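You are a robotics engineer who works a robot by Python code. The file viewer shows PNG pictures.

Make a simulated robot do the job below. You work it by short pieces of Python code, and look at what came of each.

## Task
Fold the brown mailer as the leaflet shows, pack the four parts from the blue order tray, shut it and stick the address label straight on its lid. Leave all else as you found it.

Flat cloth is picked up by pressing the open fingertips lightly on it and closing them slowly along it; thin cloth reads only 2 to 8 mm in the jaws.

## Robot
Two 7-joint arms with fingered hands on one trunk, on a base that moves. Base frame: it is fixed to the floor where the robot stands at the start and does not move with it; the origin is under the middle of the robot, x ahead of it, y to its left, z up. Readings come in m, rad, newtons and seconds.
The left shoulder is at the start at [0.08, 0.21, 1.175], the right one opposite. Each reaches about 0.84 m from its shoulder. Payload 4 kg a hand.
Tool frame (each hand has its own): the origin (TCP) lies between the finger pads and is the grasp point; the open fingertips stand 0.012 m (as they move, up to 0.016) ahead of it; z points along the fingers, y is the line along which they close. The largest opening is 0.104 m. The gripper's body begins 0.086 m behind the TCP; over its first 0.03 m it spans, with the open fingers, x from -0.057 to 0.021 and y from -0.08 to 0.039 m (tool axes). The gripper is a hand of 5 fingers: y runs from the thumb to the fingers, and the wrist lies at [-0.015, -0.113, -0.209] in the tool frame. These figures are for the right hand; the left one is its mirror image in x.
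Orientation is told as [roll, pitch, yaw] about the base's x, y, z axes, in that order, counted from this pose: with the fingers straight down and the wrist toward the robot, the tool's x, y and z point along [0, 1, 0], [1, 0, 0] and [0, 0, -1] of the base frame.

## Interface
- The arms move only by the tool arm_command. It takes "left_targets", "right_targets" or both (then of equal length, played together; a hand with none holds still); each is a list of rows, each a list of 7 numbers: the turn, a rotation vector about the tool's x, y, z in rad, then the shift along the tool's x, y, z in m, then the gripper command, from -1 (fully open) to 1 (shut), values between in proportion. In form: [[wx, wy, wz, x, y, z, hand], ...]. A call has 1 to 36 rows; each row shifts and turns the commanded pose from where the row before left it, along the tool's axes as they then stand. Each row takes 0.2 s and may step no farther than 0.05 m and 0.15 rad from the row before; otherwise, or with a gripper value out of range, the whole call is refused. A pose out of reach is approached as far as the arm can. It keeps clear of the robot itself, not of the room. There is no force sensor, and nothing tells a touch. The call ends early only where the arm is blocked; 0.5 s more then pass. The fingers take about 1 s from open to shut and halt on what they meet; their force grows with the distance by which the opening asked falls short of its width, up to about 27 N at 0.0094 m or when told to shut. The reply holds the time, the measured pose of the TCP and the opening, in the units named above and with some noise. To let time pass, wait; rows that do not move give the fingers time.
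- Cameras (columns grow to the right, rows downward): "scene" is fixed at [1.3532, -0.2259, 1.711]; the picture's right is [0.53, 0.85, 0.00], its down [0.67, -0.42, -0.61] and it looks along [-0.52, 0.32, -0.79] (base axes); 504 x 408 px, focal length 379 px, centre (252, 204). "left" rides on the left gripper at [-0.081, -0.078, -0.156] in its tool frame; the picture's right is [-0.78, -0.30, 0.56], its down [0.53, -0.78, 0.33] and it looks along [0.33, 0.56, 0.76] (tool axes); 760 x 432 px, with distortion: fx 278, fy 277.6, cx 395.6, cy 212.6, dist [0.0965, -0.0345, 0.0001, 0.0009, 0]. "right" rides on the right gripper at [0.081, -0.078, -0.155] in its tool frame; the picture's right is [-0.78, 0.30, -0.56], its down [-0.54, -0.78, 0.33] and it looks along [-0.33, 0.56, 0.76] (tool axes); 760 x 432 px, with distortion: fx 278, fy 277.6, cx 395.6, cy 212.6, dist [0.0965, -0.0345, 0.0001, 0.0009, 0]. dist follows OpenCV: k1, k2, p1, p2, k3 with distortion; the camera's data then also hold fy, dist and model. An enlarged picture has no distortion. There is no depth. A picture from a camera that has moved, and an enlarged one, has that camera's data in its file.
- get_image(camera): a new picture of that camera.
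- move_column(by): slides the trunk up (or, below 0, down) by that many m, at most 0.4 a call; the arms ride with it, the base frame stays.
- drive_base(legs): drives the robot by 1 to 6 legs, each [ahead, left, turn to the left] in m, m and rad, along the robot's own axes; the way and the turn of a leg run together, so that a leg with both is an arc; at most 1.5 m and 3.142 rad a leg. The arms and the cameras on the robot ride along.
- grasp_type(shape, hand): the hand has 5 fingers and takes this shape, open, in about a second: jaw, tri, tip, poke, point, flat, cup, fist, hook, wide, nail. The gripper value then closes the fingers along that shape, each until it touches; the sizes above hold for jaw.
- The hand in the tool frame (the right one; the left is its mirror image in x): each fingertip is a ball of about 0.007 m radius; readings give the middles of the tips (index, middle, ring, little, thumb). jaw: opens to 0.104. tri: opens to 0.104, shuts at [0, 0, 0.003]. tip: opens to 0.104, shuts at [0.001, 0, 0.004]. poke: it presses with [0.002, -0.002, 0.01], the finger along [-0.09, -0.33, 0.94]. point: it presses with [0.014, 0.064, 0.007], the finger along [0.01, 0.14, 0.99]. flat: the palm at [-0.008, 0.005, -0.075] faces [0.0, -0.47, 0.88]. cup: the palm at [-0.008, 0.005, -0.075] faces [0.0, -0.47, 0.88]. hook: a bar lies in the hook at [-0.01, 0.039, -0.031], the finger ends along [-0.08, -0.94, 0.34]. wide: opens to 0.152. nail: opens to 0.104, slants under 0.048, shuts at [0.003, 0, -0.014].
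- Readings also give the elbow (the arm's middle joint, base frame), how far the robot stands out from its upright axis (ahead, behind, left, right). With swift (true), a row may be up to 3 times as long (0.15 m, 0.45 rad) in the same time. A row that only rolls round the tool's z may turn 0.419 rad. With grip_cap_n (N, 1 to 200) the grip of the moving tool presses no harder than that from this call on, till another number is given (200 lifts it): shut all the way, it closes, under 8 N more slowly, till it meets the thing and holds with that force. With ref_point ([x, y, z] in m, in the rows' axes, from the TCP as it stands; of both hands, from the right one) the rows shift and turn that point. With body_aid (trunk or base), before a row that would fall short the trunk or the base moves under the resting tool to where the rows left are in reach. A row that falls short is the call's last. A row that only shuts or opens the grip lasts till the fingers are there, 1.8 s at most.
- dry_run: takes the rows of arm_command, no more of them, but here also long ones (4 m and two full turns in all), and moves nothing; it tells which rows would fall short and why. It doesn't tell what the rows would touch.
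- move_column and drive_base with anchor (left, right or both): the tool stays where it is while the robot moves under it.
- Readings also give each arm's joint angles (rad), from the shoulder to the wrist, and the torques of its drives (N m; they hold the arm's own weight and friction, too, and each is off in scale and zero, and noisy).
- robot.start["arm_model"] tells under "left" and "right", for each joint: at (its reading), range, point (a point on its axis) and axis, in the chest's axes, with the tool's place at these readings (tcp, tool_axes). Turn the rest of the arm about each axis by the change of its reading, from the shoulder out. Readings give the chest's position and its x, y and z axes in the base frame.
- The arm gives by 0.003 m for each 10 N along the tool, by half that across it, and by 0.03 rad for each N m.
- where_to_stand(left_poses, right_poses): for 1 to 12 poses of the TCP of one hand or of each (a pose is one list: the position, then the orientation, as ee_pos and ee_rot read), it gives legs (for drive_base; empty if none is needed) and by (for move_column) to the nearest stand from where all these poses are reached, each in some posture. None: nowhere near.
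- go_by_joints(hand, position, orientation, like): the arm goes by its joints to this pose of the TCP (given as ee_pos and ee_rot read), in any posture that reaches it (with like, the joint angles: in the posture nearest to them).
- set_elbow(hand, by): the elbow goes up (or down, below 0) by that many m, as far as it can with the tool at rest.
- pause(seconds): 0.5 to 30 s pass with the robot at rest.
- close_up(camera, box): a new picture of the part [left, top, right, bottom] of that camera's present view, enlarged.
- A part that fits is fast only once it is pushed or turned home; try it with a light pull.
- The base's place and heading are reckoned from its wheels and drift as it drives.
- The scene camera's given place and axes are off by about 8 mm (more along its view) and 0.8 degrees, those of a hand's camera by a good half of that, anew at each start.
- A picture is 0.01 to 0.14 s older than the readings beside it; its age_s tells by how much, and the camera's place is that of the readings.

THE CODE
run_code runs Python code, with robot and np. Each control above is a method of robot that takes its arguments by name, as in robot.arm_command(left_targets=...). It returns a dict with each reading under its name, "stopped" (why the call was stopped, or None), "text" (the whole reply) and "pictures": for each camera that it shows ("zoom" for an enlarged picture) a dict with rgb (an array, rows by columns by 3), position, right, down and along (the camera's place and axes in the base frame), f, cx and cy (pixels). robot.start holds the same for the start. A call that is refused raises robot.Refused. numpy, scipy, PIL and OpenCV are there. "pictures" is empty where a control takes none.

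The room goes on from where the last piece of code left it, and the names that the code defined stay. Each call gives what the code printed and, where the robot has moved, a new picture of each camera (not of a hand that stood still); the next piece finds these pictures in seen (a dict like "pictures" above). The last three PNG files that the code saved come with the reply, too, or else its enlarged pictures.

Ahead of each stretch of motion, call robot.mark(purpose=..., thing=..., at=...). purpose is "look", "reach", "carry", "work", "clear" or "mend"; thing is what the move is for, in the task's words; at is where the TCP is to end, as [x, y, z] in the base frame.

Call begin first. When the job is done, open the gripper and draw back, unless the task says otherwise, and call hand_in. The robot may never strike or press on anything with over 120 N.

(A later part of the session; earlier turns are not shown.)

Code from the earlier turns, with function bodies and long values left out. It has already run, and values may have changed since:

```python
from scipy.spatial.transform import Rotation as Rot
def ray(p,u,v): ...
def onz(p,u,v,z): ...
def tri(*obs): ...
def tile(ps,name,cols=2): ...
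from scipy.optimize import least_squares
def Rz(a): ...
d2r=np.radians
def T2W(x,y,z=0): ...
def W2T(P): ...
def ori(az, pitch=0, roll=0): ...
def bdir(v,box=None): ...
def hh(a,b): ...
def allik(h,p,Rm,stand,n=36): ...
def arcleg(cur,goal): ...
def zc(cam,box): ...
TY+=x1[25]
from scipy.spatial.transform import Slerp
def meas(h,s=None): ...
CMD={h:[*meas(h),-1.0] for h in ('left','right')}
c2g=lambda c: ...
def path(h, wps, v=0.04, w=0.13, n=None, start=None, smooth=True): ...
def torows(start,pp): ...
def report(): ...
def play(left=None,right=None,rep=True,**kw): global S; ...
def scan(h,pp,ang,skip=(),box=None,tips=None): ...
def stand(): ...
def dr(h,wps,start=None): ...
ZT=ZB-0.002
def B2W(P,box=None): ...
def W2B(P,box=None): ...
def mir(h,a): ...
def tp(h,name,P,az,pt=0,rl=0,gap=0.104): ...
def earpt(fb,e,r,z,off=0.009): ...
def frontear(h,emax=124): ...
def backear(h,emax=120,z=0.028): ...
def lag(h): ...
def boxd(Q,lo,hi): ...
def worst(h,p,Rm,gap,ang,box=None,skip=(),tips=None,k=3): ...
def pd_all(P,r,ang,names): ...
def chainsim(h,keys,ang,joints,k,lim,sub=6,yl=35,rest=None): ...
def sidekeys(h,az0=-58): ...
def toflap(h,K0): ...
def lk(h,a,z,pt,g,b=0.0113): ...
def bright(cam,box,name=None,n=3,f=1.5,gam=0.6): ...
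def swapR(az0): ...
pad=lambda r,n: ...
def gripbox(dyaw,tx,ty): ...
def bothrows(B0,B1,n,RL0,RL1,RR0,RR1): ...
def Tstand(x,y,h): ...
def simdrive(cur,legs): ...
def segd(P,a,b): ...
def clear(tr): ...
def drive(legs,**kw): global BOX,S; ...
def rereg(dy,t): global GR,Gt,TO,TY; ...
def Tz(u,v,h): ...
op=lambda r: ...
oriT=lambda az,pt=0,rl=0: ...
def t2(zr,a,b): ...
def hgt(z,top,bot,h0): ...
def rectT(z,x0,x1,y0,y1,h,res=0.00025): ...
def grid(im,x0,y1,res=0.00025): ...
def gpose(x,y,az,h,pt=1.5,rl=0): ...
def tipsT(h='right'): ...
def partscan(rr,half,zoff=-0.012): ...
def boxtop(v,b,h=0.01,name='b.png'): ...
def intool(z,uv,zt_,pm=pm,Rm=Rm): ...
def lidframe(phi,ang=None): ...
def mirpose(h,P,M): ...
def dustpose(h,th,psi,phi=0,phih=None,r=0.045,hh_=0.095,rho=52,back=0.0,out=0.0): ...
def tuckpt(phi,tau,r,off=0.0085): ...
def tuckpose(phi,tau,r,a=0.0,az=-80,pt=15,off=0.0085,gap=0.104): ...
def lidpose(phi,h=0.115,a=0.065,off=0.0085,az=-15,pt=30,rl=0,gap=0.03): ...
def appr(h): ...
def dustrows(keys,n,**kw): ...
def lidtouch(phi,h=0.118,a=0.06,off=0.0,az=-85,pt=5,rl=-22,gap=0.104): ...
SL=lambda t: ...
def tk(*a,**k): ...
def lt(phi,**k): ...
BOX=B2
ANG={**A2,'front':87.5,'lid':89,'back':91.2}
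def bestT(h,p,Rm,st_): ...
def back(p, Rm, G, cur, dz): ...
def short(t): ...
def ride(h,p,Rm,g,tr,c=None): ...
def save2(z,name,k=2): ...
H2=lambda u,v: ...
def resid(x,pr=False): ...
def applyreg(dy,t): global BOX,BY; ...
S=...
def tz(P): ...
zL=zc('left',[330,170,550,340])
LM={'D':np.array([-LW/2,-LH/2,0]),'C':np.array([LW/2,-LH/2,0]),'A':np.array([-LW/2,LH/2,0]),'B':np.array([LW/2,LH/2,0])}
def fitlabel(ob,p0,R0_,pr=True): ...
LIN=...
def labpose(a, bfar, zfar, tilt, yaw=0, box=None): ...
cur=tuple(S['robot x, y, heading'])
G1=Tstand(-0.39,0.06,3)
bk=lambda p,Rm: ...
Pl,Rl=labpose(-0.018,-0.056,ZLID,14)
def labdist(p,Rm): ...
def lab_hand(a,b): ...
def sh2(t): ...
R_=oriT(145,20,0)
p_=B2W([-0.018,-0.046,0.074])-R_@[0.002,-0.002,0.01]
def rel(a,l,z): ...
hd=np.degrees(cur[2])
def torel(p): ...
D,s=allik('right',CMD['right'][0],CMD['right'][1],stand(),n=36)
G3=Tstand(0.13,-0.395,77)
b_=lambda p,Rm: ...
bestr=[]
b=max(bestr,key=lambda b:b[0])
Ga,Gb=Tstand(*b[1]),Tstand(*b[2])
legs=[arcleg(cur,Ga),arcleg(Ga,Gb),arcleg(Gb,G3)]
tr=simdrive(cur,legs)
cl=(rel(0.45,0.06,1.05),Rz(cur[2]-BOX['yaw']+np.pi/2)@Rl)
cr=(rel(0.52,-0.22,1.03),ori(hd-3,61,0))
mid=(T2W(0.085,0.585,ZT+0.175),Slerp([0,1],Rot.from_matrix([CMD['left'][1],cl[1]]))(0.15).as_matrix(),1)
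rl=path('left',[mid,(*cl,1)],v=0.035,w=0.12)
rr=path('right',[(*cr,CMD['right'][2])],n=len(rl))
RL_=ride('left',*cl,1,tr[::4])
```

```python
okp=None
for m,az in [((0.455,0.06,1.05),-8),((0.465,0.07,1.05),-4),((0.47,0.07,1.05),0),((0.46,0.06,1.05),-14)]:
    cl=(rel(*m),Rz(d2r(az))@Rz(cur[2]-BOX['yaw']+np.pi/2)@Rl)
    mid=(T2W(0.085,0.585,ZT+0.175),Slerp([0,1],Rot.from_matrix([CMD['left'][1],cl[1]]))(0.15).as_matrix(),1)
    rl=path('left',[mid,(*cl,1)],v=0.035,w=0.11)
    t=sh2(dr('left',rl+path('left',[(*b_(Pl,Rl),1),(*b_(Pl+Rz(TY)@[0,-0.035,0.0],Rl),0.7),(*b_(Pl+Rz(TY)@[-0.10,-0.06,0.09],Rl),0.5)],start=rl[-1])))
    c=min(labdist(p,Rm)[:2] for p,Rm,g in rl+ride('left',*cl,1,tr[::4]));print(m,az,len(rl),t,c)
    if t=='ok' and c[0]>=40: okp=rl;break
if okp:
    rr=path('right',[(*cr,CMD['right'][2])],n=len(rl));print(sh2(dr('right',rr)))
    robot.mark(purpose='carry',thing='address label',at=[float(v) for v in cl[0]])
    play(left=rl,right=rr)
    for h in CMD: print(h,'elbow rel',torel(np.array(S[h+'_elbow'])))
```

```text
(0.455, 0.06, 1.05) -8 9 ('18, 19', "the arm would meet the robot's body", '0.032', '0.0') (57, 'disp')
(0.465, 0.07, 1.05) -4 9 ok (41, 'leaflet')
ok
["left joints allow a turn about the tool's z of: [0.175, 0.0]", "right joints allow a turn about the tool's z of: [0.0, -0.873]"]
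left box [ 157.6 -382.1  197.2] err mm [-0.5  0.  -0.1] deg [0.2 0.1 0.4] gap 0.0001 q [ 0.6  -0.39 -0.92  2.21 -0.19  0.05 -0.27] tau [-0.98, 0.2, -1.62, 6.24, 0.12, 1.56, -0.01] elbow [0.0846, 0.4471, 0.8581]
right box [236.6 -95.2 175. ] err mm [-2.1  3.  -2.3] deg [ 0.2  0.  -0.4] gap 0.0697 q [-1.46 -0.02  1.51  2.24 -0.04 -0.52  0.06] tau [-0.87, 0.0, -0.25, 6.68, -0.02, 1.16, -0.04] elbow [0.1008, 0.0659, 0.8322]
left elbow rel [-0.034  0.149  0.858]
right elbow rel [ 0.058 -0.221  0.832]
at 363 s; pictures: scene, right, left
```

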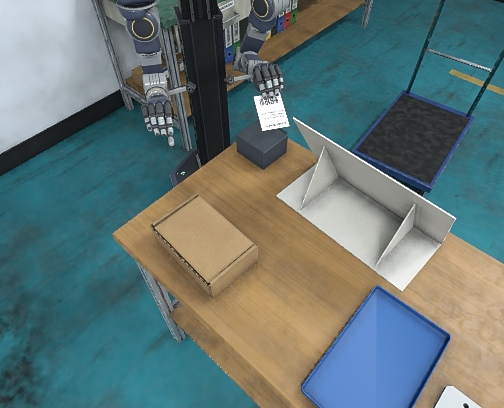

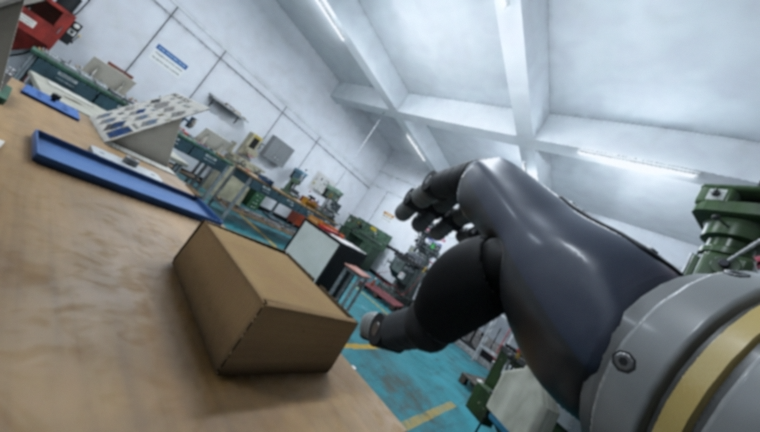

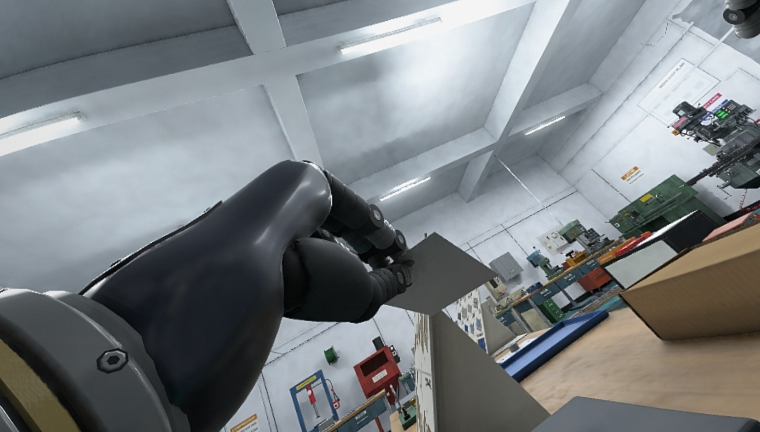

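```python
zLa=zc('left',[330,170,550,340])
robot.mark(purpose='carry',thing='address label',at=[float(v) for v in back(*cl,cur,G3,0)[0]])
cur=tuple(S['robot x, y, heading']);legs=[arcleg(cur,Ga),arcleg(Ga,Gb),arcleg(Gb,G3)];print(np.round(legs,3))
drive(legs)
x,y,h=S['robot x, y, heading'];print(W2T([x,y,0]),np.degrees(h-TY),S['chest position'],S['time']);report()
zLb=zc('left',[330,170,550,340]);tile([zL,zLa,zLb],'a.png')
```

```text
[[ 0.108 -0.638  0.578]
 [ 0.004 -0.522  1.134]
 [ 0.017 -0.236  0.157]]
None ['cut short: leg 2']
[ 0.1558 -0.3514  0.    ] 83.68401376741907 [0.9009, -0.535, 1.1298] 370.8
left box [ 88.7  18.2 196.2] err mm [ 1.8 -1.6 -1.1] deg [-0.2  0.1  0.3] gap 0.0001 q [ 0.6  -0.38 -0.92  2.21 -0.19  0.05 -0.26] tau [-0.13, 0.02, -1.54, 5.92, 0.04, 1.46, -0.01] elbow [0.7545, -0.6002, 0.8576]
right box [-206.4  -23.8  174.3] err mm [-0.9 -2.9 -3. ] deg [-0.2  0.2 -0.3] gap 0.0697 q [-1.47 -0.02  1.52  2.24 -0.03 -0.53  0.05] tau [-0.74, 0.21, -0.21, 6.34, 0.01, 1.25, -0.03] elbow [1.0981, -0.4351, 0.8272]
at 371 s; pictures: scene, right, left, a.png
```

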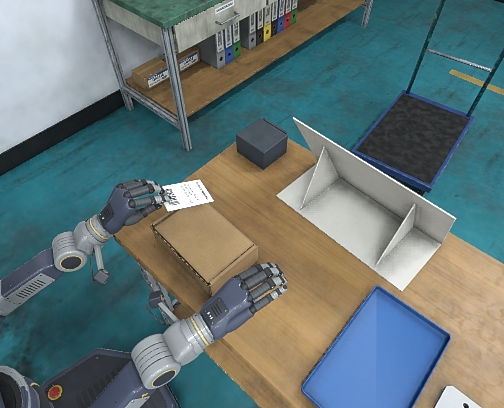

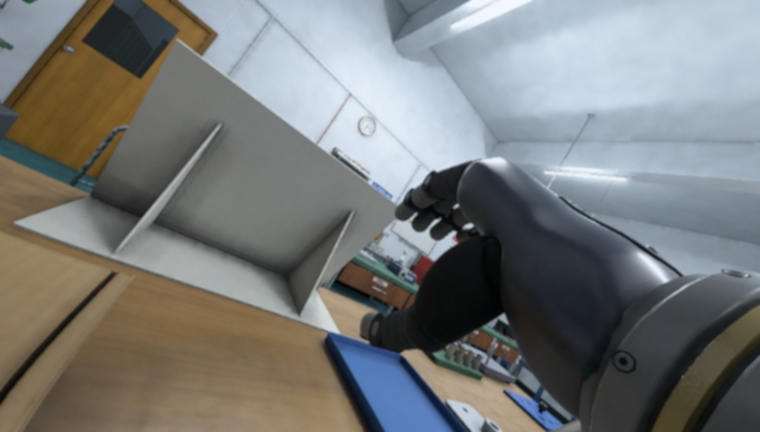

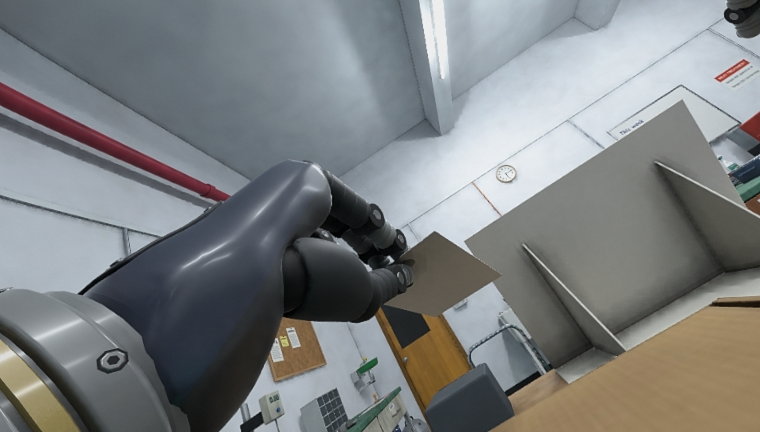

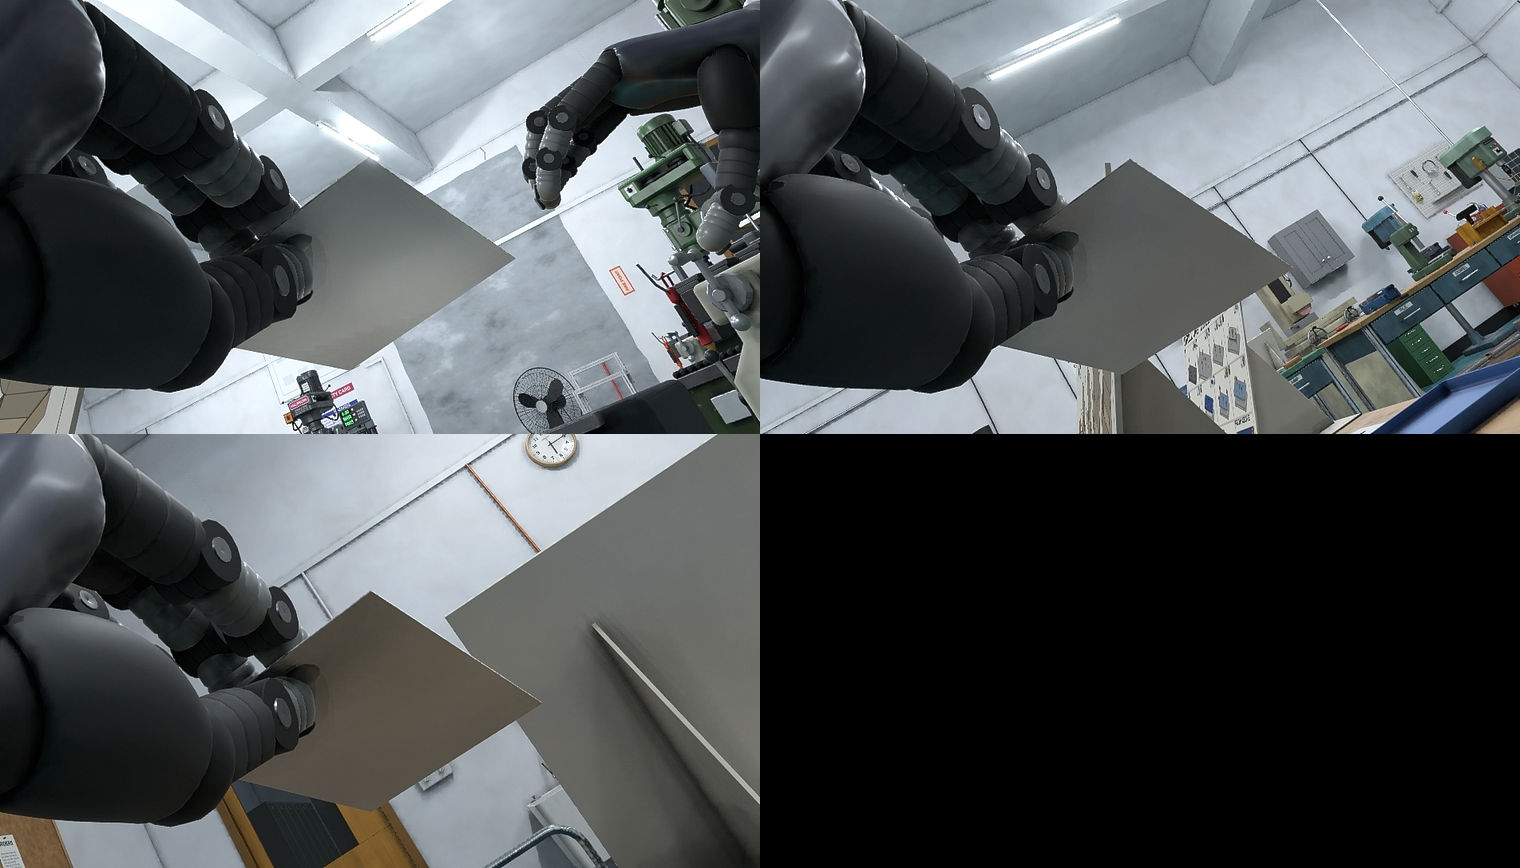

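```python
s1=zc('scene',[270,110,470,295]);r1=zc('right',[0,180,350,380]);l1=zc('left',[500,200,760,400])
save2(s1,'a.png');save2(r1,'b.png');save2(l1,'c.png')
```

```text
a.png (408, 504, 3)
b.png (434, 760, 3)
c.png (434, 760, 3)
at 371 s; pictures: a.png, b.png, c.png
```

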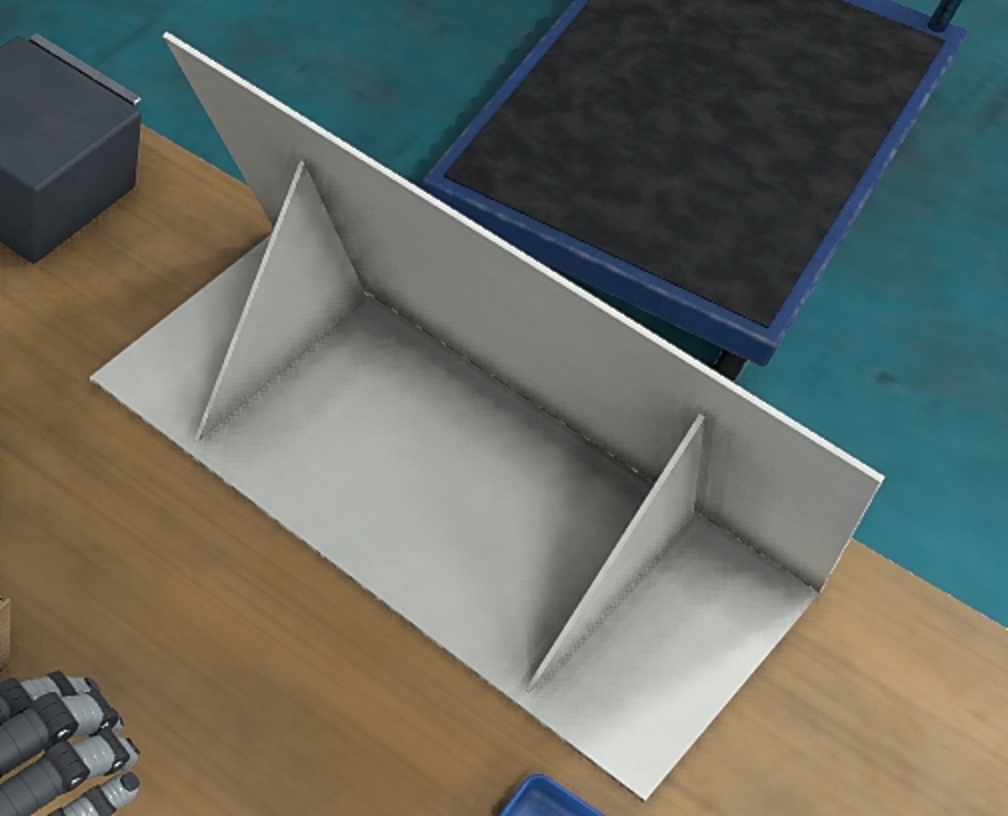

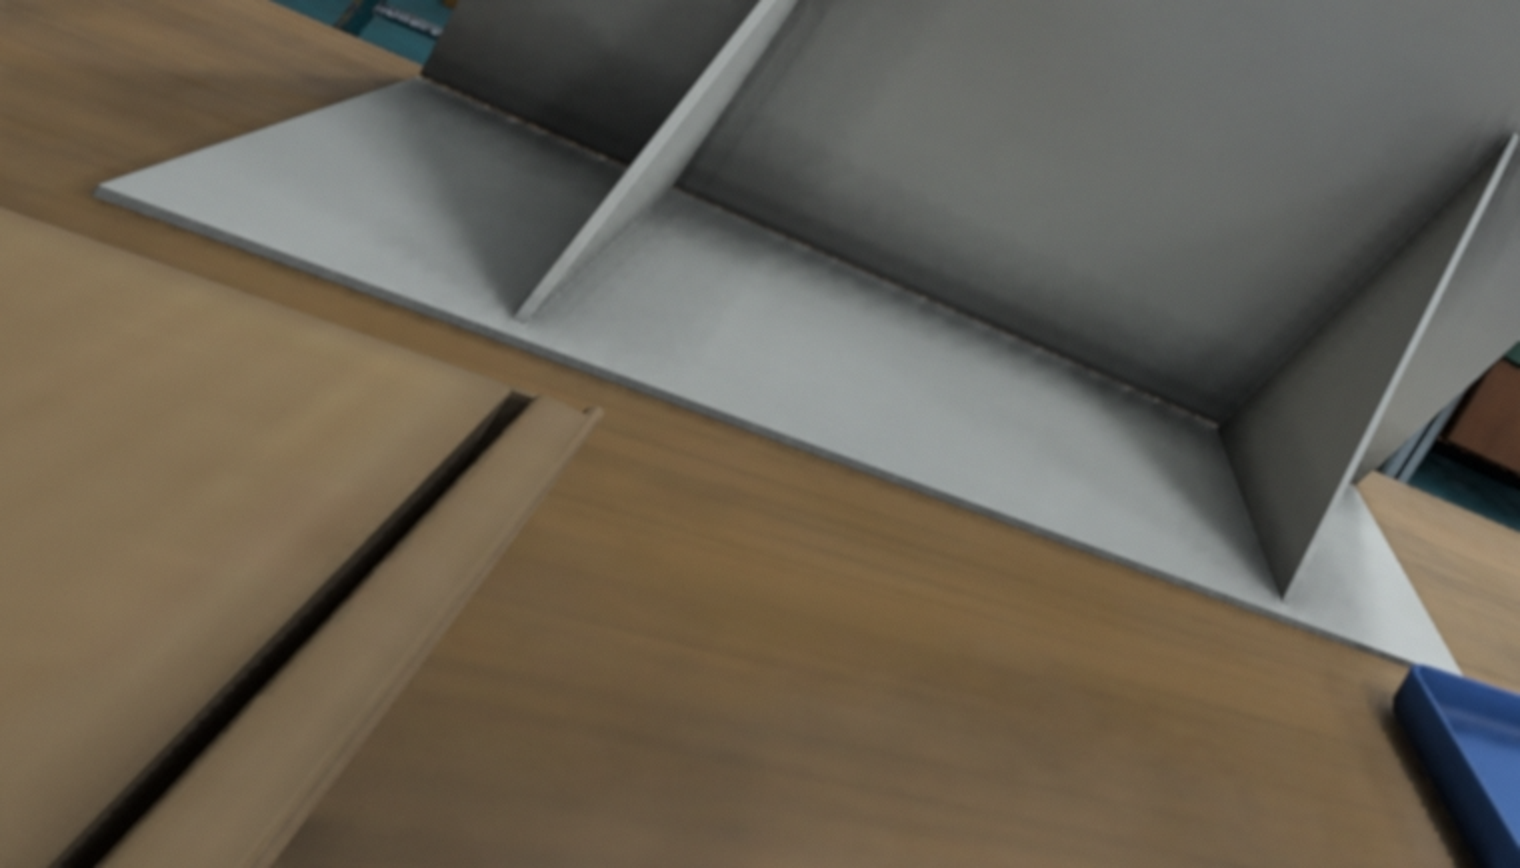

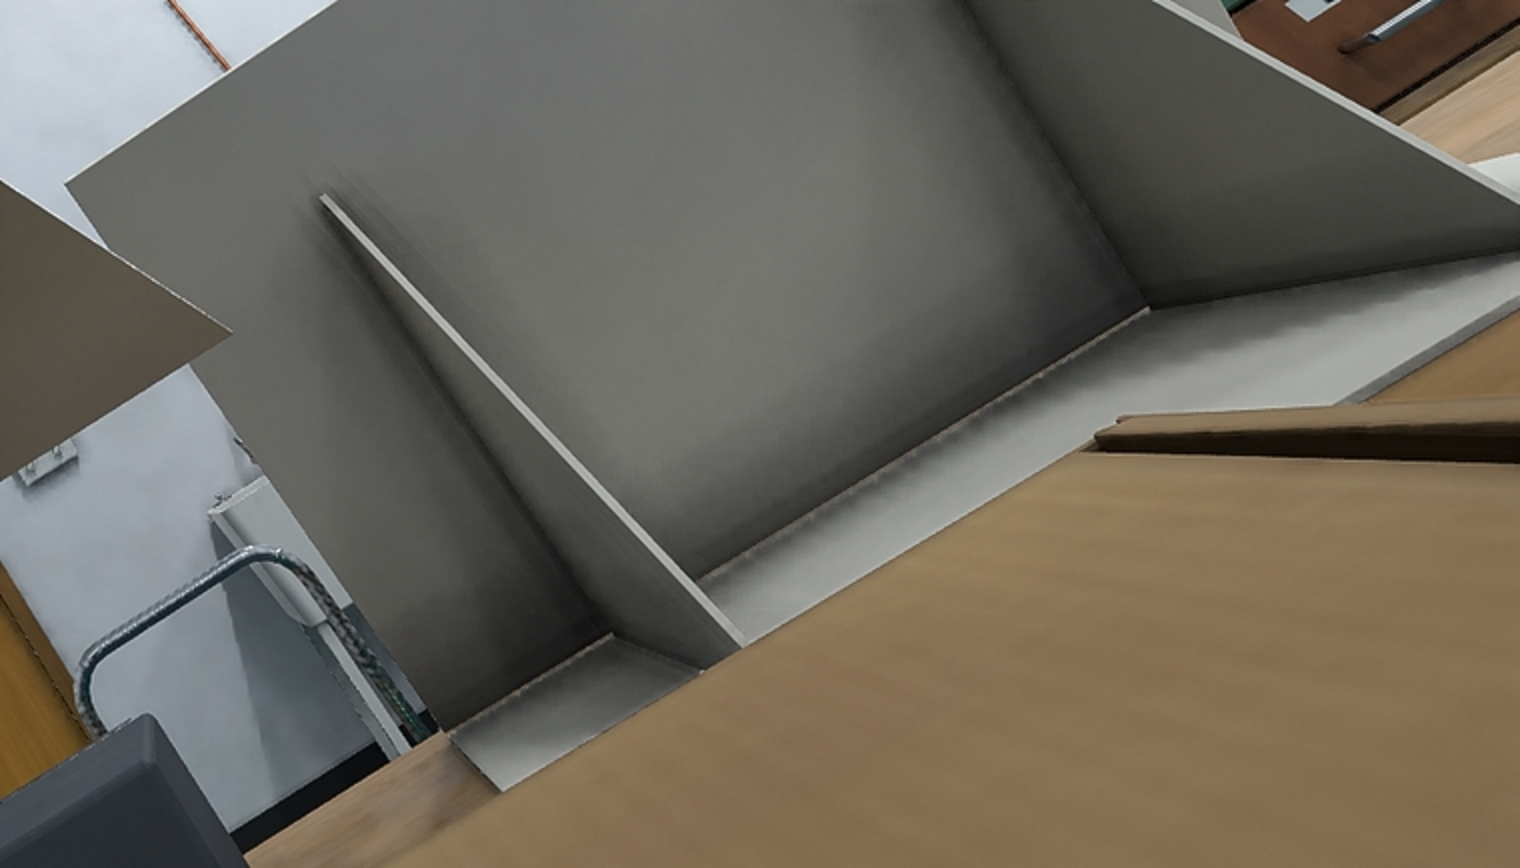

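```python
s2=zc('scene',[135,165,275,300]);save2(s2,'a.png');save2(zLb,'b.png')
s3=zc('scene',[145,165,225,225]);save2(s3,'c.png')
```

```text
a.png (408, 504, 3)
b.png (434, 760, 3)
c.png (408, 504, 3)
at 371 s; pictures: a.png, b.png, c.png
```

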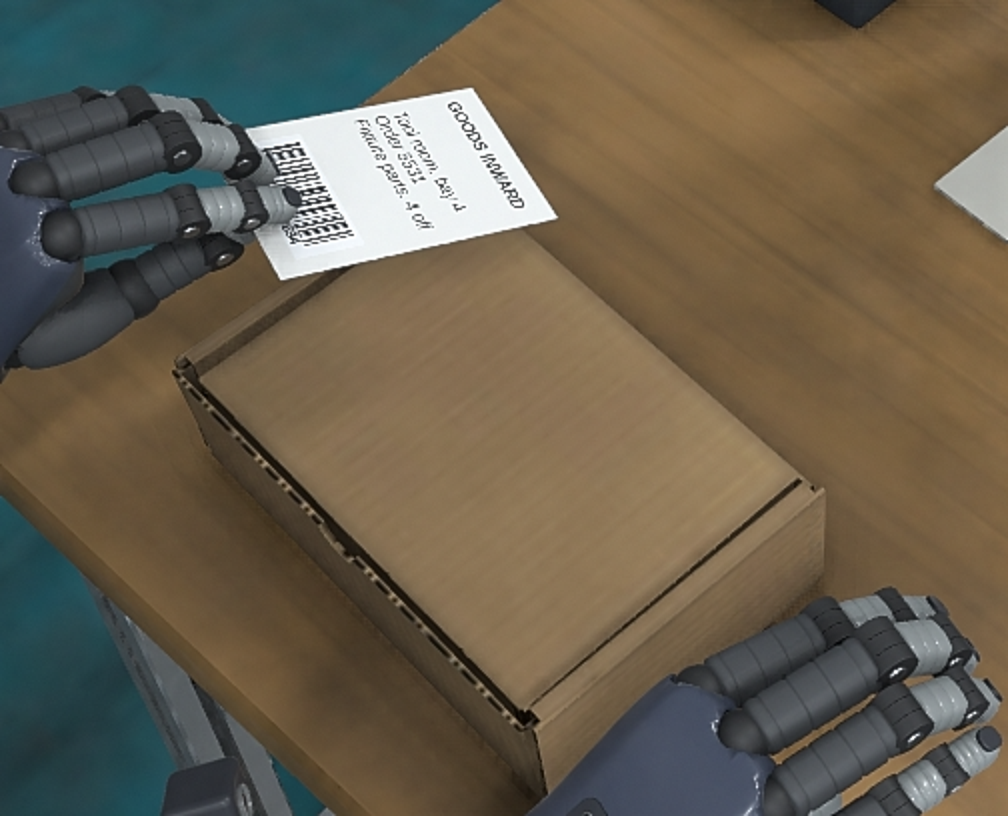

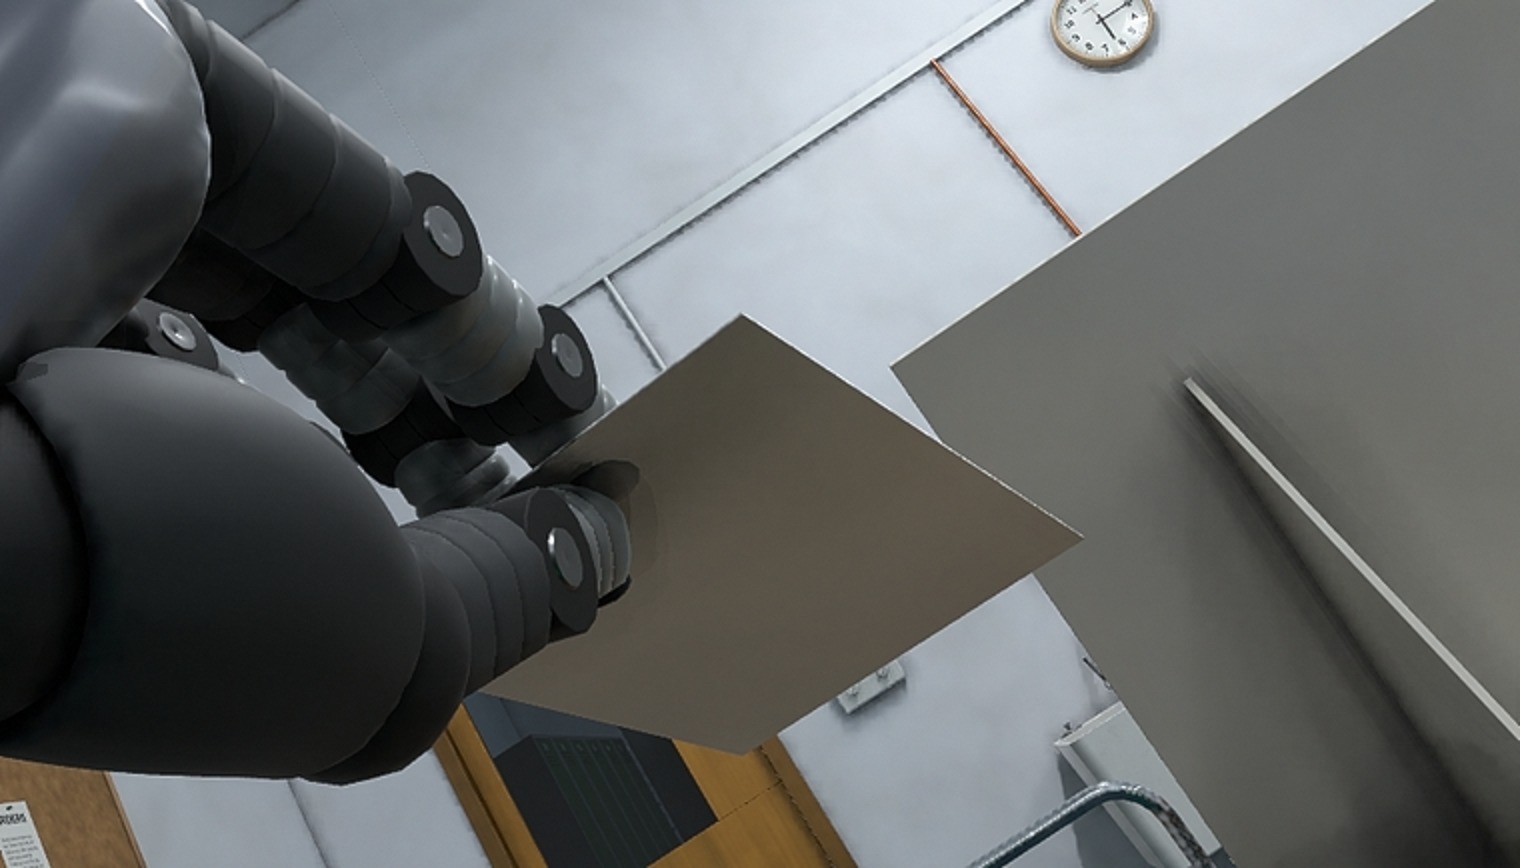

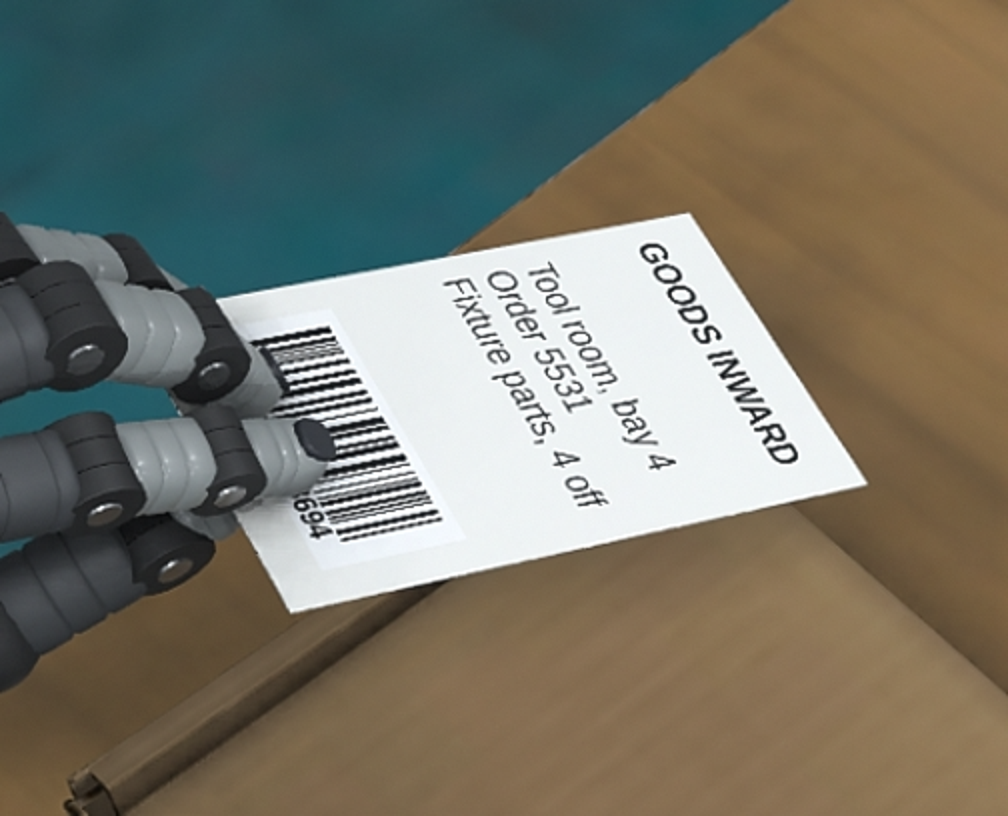

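```python
PT=[([(s1,H2(90,378)),(r1,H2(101,186))],0.004),([(s1,H2(200,439)),(r1,H2(521,319))],0.004),([(s1,H2(529,692)),(r1,H2(1284,599))],0.004),
    ([(s1,H2(700,416)),(r1,H2(1514,136))],None),([(s1,H2(301,162)),(l1,H2(323,196))],None),([(s1,H2(165,36)),(l1,H2(65,184))],None),
    ([(s2,H2(824,488)),(r1,H2(603,410)),(l1,H2(1119,416))],0.073),([(s2,H2(798,478)),(r1,H2(513,390)),(l1,H2(1083,450))],None),
    ([(s3,H2(290,613)),(zLb,H2(742,314))],None),([(s3,H2(868,484)),(zLb,H2(1084,538))],None),([(s3,H2(690,213)),(zLb,H2(745,755))],None)]
c0=T2W(0.22,0.14,0)
def mv(v,x):
    if not any(v is s for s in (s1,s2,s3)): return v
    Rd=Rz(x[2]);q=dict(v);q['position']=Rd@(v['position']-c0)+c0+[x[0],x[1],0]
    for k in ('right','down','along'): q[k]=Rd@v[k]
    return q
def resid(x,pr=False):
    o=[]
    for ob_,h in PT:
        vs=[(mv(v,x),*uv) for v,uv in ob_];X,_=tri(*vs);e=[]
        for v,u,w in vs: d=ray(v,u,w);r_=X-v['position'];e+=list((r_-d*(r_@d))*1000)
        if h is not None: e.append((X[2]-ZT-h)*500)
        o+=e
        if pr: print(tz(X),round(float(np.linalg.norm(e)),1))
    return o
so=least_squares(resid,np.zeros(3),x_scale=0.001);print(so.x[:2]@Rz(TY)[:2,:2],np.degrees(so.x[2]));_=resid(so.x,True)
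```

```text
[-0.0261  0.0305] 5.103095548176768
[197.3 425.2   3.5] 0.8
[280.  441.4   2.6] 0.7
[530.9 444.9   3.3] 1.4
[528.8 503.5 205.1] 0.6
[277.8 497.  206.4] 0.4
[195.3 466.9 263.1] 0.3
[314.4 240.3  72.4] 1.1
[303.6 235.9  72.2] 0.3
[172.4 103.5 198. ] 0.6
[195.6 209.7 163.5] 0.3
[121.8 226.3 165.2] 0.0
at 371 s; pictures: none, as the robot has not moved
```

```python
xs=so.x.copy();s2n,s3n=mv(s2,xs),mv(s3,xs);dy=xs[2];applyreg(dy,c0+[xs[0],xs[1],0]-Rz(dy)@c0)
x,y,h=S['robot x, y, heading'];print(W2T([x,y,0]),np.degrees(h-TY))
ob=[('D',s3n,H2(290,613)),('D',zLb,H2(742,314)),('A',s3n,H2(868,484)),('A',zLb,H2(1084,538)),('B',s3n,H2(690,213)),('B',zLb,H2(745,755))]
ph,Rh=meas('left');Rl0=np.c_[Rh[:,0],Rh[:,2],-Rh[:,1]]
for sel in (lambda o:o[1] is s3n,lambda o:o[1] is zLb,lambda o:True):
    pl_,Rl_=fitlabel([o for o in ob if sel(o)],ph+Rh@LIN[0],Rh@LIN[1])
    print((Rh.T@(pl_-ph)*1000).round(1),np.degrees(Rot.from_matrix(Rh.T@Rl_@Rl0.T@Rh).as_rotvec()).round(1))
LIN=(Rh.T@(pl_-ph),Rh.T@Rl_)
for n in LM: print(n,(W2B(pl_+Rl_@LM[n])*1000).round(1),((LIN[0]+LIN[1]@LM[n])*1000).round(1))
print(S['left_fingertips'])
boxtop(s2n,BOX,0.071,'a.png')
print((W2B(tri((s2n,*H2(824,488)),(r1,*H2(603,410)),(l1,*H2(1119,416)))[0])*1000).round(1),(W2B(tri((s2n,*H2(798,478)),(r1,*H2(513,390)),(l1,*H2(1083,450)))[0])*1000).round(1))
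print('lid edge pts',(W2B(onz(r1,*H2(0,208),ZT+0.072))*1000).round(1),(W2B(onz(r1,*H2(50,868),ZT+0.072))*1000).round(1),(W2B(onz(r1,*H2(272,868),ZT+0.073))*1000).round(1))
```

```text
[ 0.1356 -0.3764  0.    ] 78.5809182192423
res mm [0. 0. 0.]
[-3.8 -5.6 48.6] [ 5.2 -2.3 -5. ]
res mm [0. 0. 0.]
[-3.1 -4.2 50. ] [ 5.5 -2.6 -5. ]
res mm [0.4 0.4 0.2 0.4 0.2 0.2]
[-3.8 -5.1 48.3] [ 5.2 -2.4 -5. ]
D [ 29.1  59.6 197. ] [-39.    3.4  -9.9]
C [102.7  40.7 198.6] [36.6 -3.4 -6.9]
A [  2.8 -45.8 162.5] [-44.3  -6.7 103.6]
B [ 76.4 -64.7 164.1] [ 31.3 -13.5 106.5]
[[-0.0085, 0.0035, 0.0038], [0.0103, 0.0038, 0.0047], [0.028, 0.0026, 0.0001], [0.0432, 0.0021, -0.0117], [-0.0009, -0.0047, 0.0034]]
[-116.7  -73.1   71.4] [-105.8  -69.1   71.2]
lid edge pts [-46.8 -71.1  71. ] [-104.9   41.8   71. ] [-117.5   39.4   72. ]
at 371 s; pictures: a.png
```

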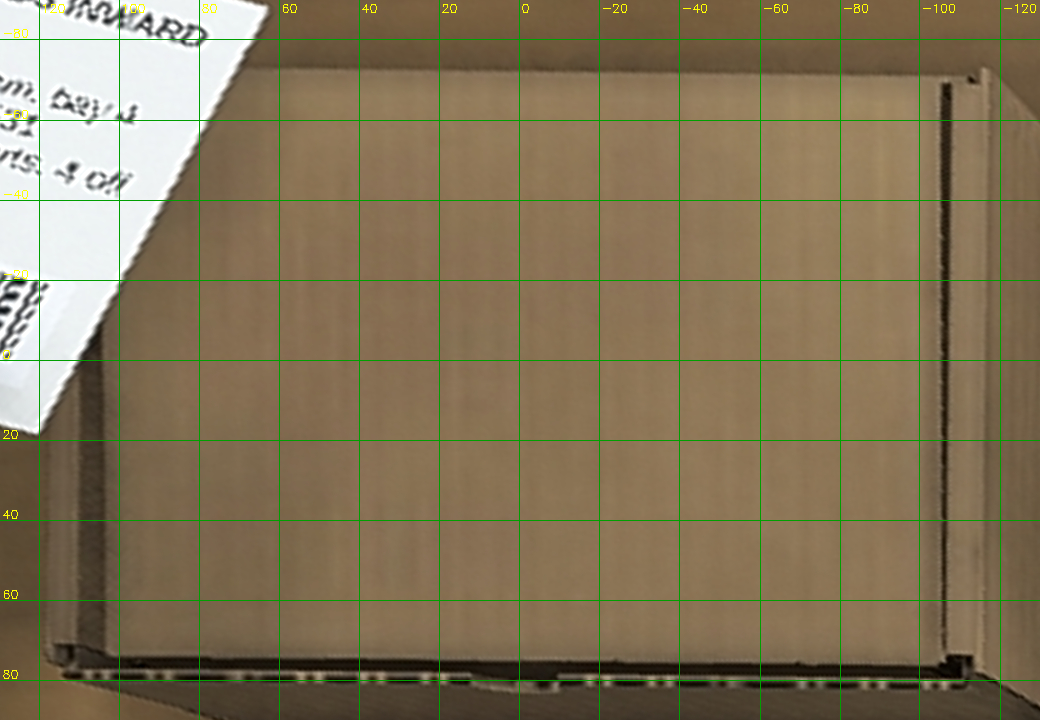

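```python
AL,BF,YW=-0.018,-0.0555,-0.5
tl=S['left_fingertips']
for t in (14,15,16):
    p,Rm=labpose(AL,BF,0.0705,t,YW);print(t,(W2B(p)*1000).round(1),worst('left',p,Rm,0.0,ANG,k=4,tips=tl))
TILT=15
Pl,Rl=labpose(AL,BF,0.0705,TILT,YW)
SHUT=np.array([[0.006,0.007,0.004],[-0.011,0.007,0.004],[-0.027,0.008,0],[-0.042,0.01,-0.012],[0,-0.008,0.003]])
def presspose(a,b,z,az=145,pt=6,rl=0):
    Rr=oriT(az,pt,rl);T=SHUT@Rr.T;c=(T[0]+T[4])/2;c[2]=T[:,2].min()-0.007;return B2W([a,b,z])-c,Rr
for az,pt in [(150,5),(140,6),(135,10)]:
    pr,Rr=presspose(AL,BF+0.011,0.074,az,pt)
    rr=path('right',[(pr+Rz(TY)@[0.045,0.0,0.075],Slerp([0,1],Rot.from_matrix([CMD['right'][1],Rr]))(0.75).as_matrix(),0.7),(pr+[0,0,0.022],Rr,1)],v=0.035,w=0.12)
    print(az,pt,(W2B(pr+SHUT@Rr.T)*1000).round(0).tolist(),hh((Pl,Rl,0.0),(pr,Rr,0.0)),len(rr),sh2(dr('right',rr+path('right',[(pr,Rr,1),(*presspose(AL,0.045,0.07,az,pt),1)],start=rr[-1]))))
ph=Pl+[0,0,0.007]
rl=path('left',[(ph+Rz(TY)@[-0.02,0,0.045],Slerp([0,1],Rot.from_matrix([CMD['left'][1],Rl]))(0.85).as_matrix(),1,0.025),(ph,Rl,1,0.012)]);print(len(rl),sh2(dr('left',rl+path('left',[(Pl,Rl,1),(Pl+bdir(0,0.035,0) if False else Pl+Rz(BOX['yaw'])@[0,0.035,0],Rl,0.8),(Pl+Rz(TY)@[-0.12,-0.05,0.09],Rl,0.5)],start=rl[-1]))))
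```

```text
14 [-15.6  46.8  96.9] [(3.8, 'lid', 'th'), (3.8, 'tuck', 'th'), (3.9, 'front', 'th'), (50.4, 'table', 'flange')]
15 [-15.6  46.3  98.7] [(6.0, 'lid', 'th'), (6.0, 'tuck', 'th'), (6.1, 'front', 'th'), (53.9, 'table', 'flange')]
16 [-15.6  45.8 100.5] [(8.2, 'front', 'th'), (8.2, 'lid', 'th'), (8.2, 'tuck', 'th'), (57.3, 'table', 'flange')]
150 5 [[-10.0, -45.0, 81.0], [-18.0, -60.0, 81.0], [-24.0, -75.0, 85.0], [-30.0, -89.0, 98.0], [-26.0, -44.0, 81.0]] (np.float64(63.3), 'idxtip', 'th') 14 ok
140 6 [[-10.0, -47.0, 82.0], [-20.0, -60.0, 82.0], [-29.0, -73.0, 86.0], [-38.0, -86.0, 98.0], [-26.0, -42.0, 81.0]] (np.float64(59.2), 'idxtip', 'th') 13 ok
135 10 [[-10.0, -47.0, 83.0], [-22.0, -60.0, 83.0], [-32.0, -72.0, 87.0], [-42.0, -83.0, 99.0], [-26.0, -42.0, 81.0]] (np.float64(55.4), 'idxtip', 'th') 12 ok
8 ok
at 371 s; pictures: scene
```

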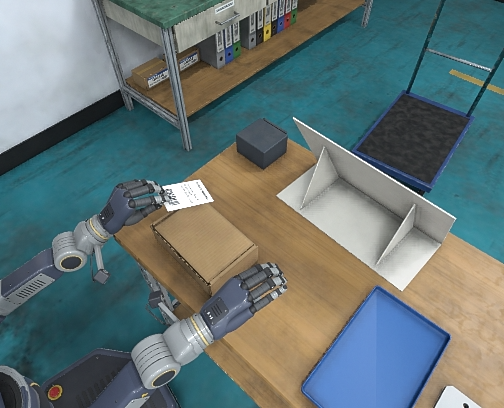

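```python
TILT=14;Pl,Rl=labpose(AL,BF,0.0705,TILT,YW);ph=Pl+[0,0,0.008]
pr,Rr=presspose(AL,BF+0.011,0.074,150,5)
rr=path('right',[(pr+Rz(TY)@[0.06,0.0,0.075],Slerp([0,1],Rot.from_matrix([CMD['right'][1],Rr]))(0.75).as_matrix(),0.7),(pr+Rz(TY)@[0.012,0.004,0.035],Rr,1)],v=0.035,w=0.12)
rl=path('left',[(ph+Rz(TY)@[-0.02,0,0.045],Slerp([0,1],Rot.from_matrix([CMD['left'][1],Rl]))(0.85).as_matrix(),1,0.025),(ph,Rl,1,0.014)],n=len(rr))
print(len(rr),robot.dry_run(left_targets=torows(CMD['left'],rl),right_targets=torows(CMD['right'],rr))['text'][:200].split('\n')[0])
scan('left',rl,ANG);scan('right',rr,ANG);m1=min(hh((a[0],a[1],0),(b[0],b[1],c2g(b[2]))) for a,b in zip(rl,rr));m2=[lab_hand(a,b) for a,b in zip(rl,rr)];print(m1,m2)
if m1[0]>25 and min(m2)>12:
    robot.mark(purpose='carry',thing='address label',at=[float(v) for v in Pl])
    play(left=rl,right=rr)
    zL=zc('left',[330,170,620,380]);zR=zc('right',[230,130,560,400]);zS=zc('scene',[135,165,275,300])
    save2(zL,'a.png');save2(zR,'b.png');save2(zS,'c.png')
```

```text
14 left hand would fall short: row 9, 10 (row 9: the arm would meet the other arm; short by 0.007 m and 0.0 rad; another posture of the arm reaches the last pose; with body_aid the robot looks for a plac
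left 14 [((10.4, 'front', 'th'), 13), ((15.6, 'front', 'th'), 12), ((21.1, 'front', 'th'), 11)]
right 14 [((37.6, 'lid', 'thtip'), 13), ((51.2, 'lid', 'thtip'), 12), ((63.5, 'lid', 'thtip'), 11)]
(np.float64(76.8), 'idxtip', 'th') [159, 149, 142, 132, 113, 97, 83, 71, 62, 57, 52, 44, 36, 28]
['left hand out of reach, approached as far as the arm can: row 9 (row 9: the arm would meet the other arm; short by 0.006 m and 0.0 rad)', "left joints allow a turn about the tool's z of: [3.316, 0.0]", "right joints allow a turn about the tool's z of: [0.0, -2.967]"]
STOPPED None
left box [ -0.6  45.3 139.2] err mm [15.  -1.6 34.3] deg [-0.6  0.2 -1.6] gap 0.0001 q [ 0.81 -0.44 -1.36  1.8   0.47  0.63 -1.18] tau [-0.68, -2.78, -2.34, 5.92, -0.55, 0.67, -0.05] elbow [0.7798, -0.5896, 0.8598]
right box [-99.5 -45.9 163.6] err mm [-68.6   6.1  43.9] deg [ 14.4  15.8 -24.5] gap 0.0258 q [-0.49  0.92  0.66  1.74  0.25 -1.73 -0.91] tau [-1.2, 11.77, -2.23, 4.59, 0.82, 0.87, 0.02] elbow [0.9296, -0.2464, 0.9349]
Traceback (most recent call last):
  File "code184", line 9, in <module>
    play(left=rl,right=rr)
    ~~~~^^^^^^^^^^^^^^^^^^
  File "code18", line 58, in play
    print('STOPPED',S['stopped']);report();raise RuntimeError('stopped')
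                                           ^^^^^^^^^^^^^^^^^^^^^^^^^^^^^
RuntimeError: stopped
at 374 s; pictures: scene, right, left
```

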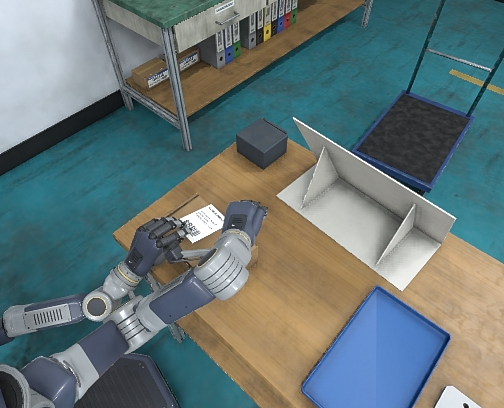

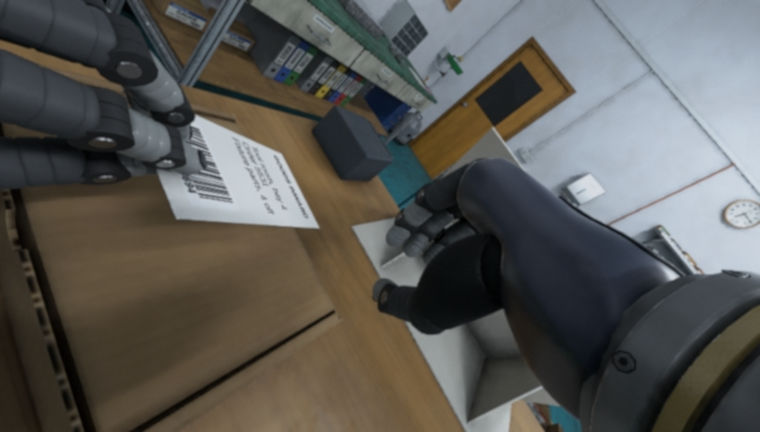

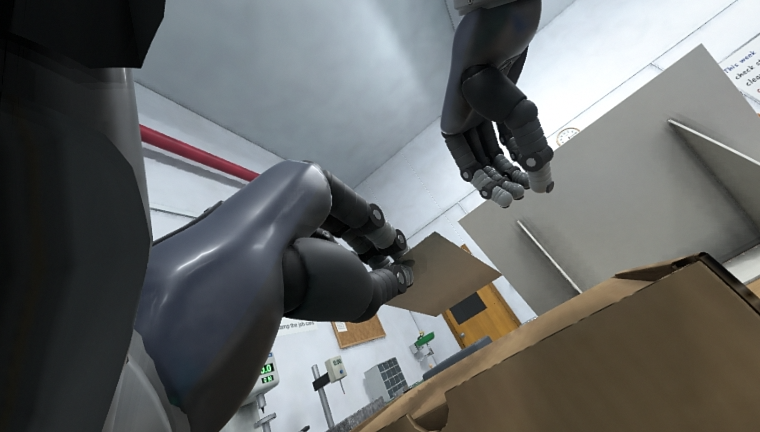

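```python
CMD['left']=list(rl[8]);CMD['right']=list(rr[8]);report()
cur=tuple(S['robot x, y, heading'])
D,s=allik('right',*meas('right'),stand(),n=36)
for t in s:
    if t[1][5]<0 and t[1][1]>0: print(round(t[0],2),t[1].round(2),torel(t[2]),tz(t[2]))
print('now',torel(np.array(S['right_elbow'])),tz(np.array(S['right_elbow'])))
pl0,Rl0_=meas('left');print('left wrist',tz(pl0+Rl0_@[0.015,-0.113,-0.209]),'cam',tz(pl0+Rl0_@[-0.087,-0.088,-0.168]))
```

```text
left box [ -0.6  45.3 139.2] err mm [ 4.8 -2.5  5.4] deg [-0.2  0.2 -0.1] gap 0.0001 q [ 0.81 -0.44 -1.36  1.8   0.47  0.63 -1.18] tau [-0.68, -2.78, -2.34, 5.92, -0.55, 0.67, -0.05] elbow [0.7798, -0.5896, 0.8598]
right box [-99.5 -45.9 163.6] err mm [-0.1 -2.5 -0.7] deg [-0.2  0.3 -0.1] gap 0.0258 q [-0.49  0.92  0.66  1.74  0.25 -1.73 -0.91] tau [-1.2, 11.77, -2.23, 4.59, 0.82, 0.87, 0.02] elbow [0.9296, -0.2464, 0.9349]
0.26 [-0.63  1.02  0.87  1.73  0.09 -1.75 -1.06] [ 0.274 -0.052  0.964] [ 241.1 -118.5  111.8]
0.25 [-0.72  1.13  1.02  1.73 -0.05 -1.75 -1.2 ] [ 0.271 -0.023  0.994] [ 211.9 -115.4  141.9]
0.27 [-0.78  1.25  1.16  1.73 -0.19 -1.74 -1.33] [0.268 0.    1.028] [ 188.2 -113.7  176.7]
0.3 [-0.83  1.37  1.29  1.73 -0.32 -1.7  -1.46] [0.265 0.017 1.067] [ 170.8 -113.6  214.9]
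0.35 [-0.86  1.5   1.4   1.73 -0.45 -1.65 -1.58] [0.261 0.028 1.107] [ 160.1 -115.   255.6]
0.42 [-0.87  1.64  1.52  1.73 -0.57 -1.59 -1.7 ] [0.258 0.031 1.149] [ 156.5 -117.9  297.4]
0.4 [-0.87  1.77  1.63  1.73 -0.68 -1.51 -1.81] [0.254 0.026 1.191] [ 160.1 -122.2  339.1]
0.26 [-0.86  1.9   1.75  1.73 -0.78 -1.42 -1.91] [0.251 0.015 1.231] [ 170.8 -127.8  379.4]
0.14 [-0.82  2.03  1.88  1.73 -0.88 -1.33 -2.  ] [ 0.248 -0.004  1.269] [ 188.2 -134.4  417.1]
0.01 [-0.76  2.15  2.02  1.73 -0.96 -1.22 -2.08] [ 0.245 -0.028  1.303] [ 211.9 -142.   451. ]
0.03 [ 0.77  2.13 -1.99  1.73  2.02 -0.05 -0.06] [ 0.247 -0.398  1.297] [ 574.7 -212.9  444.9]
0.16 [ 0.82  2.01 -1.85  1.73  1.63 -0.18  0.21] [ 0.25  -0.422  1.262] [ 598.3 -214.6  410.2]
0.29 [ 0.85  1.88 -1.73  1.73  1.51 -0.32  0.21] [ 0.254 -0.439  1.224] [ 615.8 -214.7  371.9]
0.42 [ 0.86  1.74 -1.61  1.73  1.43 -0.45  0.18] [ 0.257 -0.449  1.183] [ 626.5 -213.3  331.2]
0.55 [ 0.86  1.61 -1.5   1.73  1.36 -0.58  0.13] [ 0.261 -0.452  1.141] [ 630.1 -210.4  289.4]
0.68 [ 0.84  1.48 -1.39  1.73  1.29 -0.71  0.08] [ 0.264 -0.447  1.099] [ 626.5 -206.1  247.8]
0.81 [ 0.81  1.35 -1.27  1.73  1.22 -0.83  0.02] [ 0.267 -0.436  1.059] [ 615.8 -200.5  207.5]
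0.94 [ 0.76  1.23 -1.14  1.73  1.15 -0.96 -0.04] [ 0.271 -0.417  1.021] [ 598.4 -193.9  169.8]
0.93 [ 0.69  1.11 -1.    1.73  1.07 -1.08 -0.11] [ 0.273 -0.393  0.988] [ 574.7 -186.3  135.8]
0.82 [ 0.6   1.01 -0.84  1.73  0.99 -1.19 -0.19] [ 0.276 -0.363  0.958] [ 545.5 -178.   106.7]
0.71 [ 0.48  0.92 -0.66  1.73  0.9  -1.3  -0.27] [ 0.277 -0.328  0.935] [ 511.7 -169.3   83.2]
0.61 [ 0.33  0.85 -0.45  1.73  0.81 -1.4  -0.36] [ 0.279 -0.289  0.918] [ 474.3 -160.5   66.2]
0.52 [ 0.16  0.8  -0.22  1.73  0.71 -1.49 -0.46] [ 0.279 -0.248  0.908] [ 434.4 -151.8   56. ]
0.44 [-0.02  0.79  0.02  1.73  0.6  -1.57 -0.56] [ 0.279 -0.207  0.905] [ 393.3 -143.4   53. ]
0.37 [-0.21  0.81  0.26  1.73  0.48 -1.64 -0.68] [ 0.279 -0.165  0.909] [ 352.2 -135.7   57.4]
0.31 [-0.37  0.86  0.49  1.73  0.35 -1.69 -0.8 ] [ 0.278 -0.124  0.921] [ 312.3 -128.9   68.9]
0.28 [-0.51  0.93  0.69  1.73  0.22 -1.73 -0.93] [ 0.276 -0.086  0.939] [ 274.9 -123.1   87.2]
now [ 0.278 -0.091  0.935] [ 280.2 -122.    83.2]
left wrist [ 183.8 -134.4   64. ] cam [290.1 -97.6  71.8]
at 374 s; pictures: none, as the robot has not moved
```

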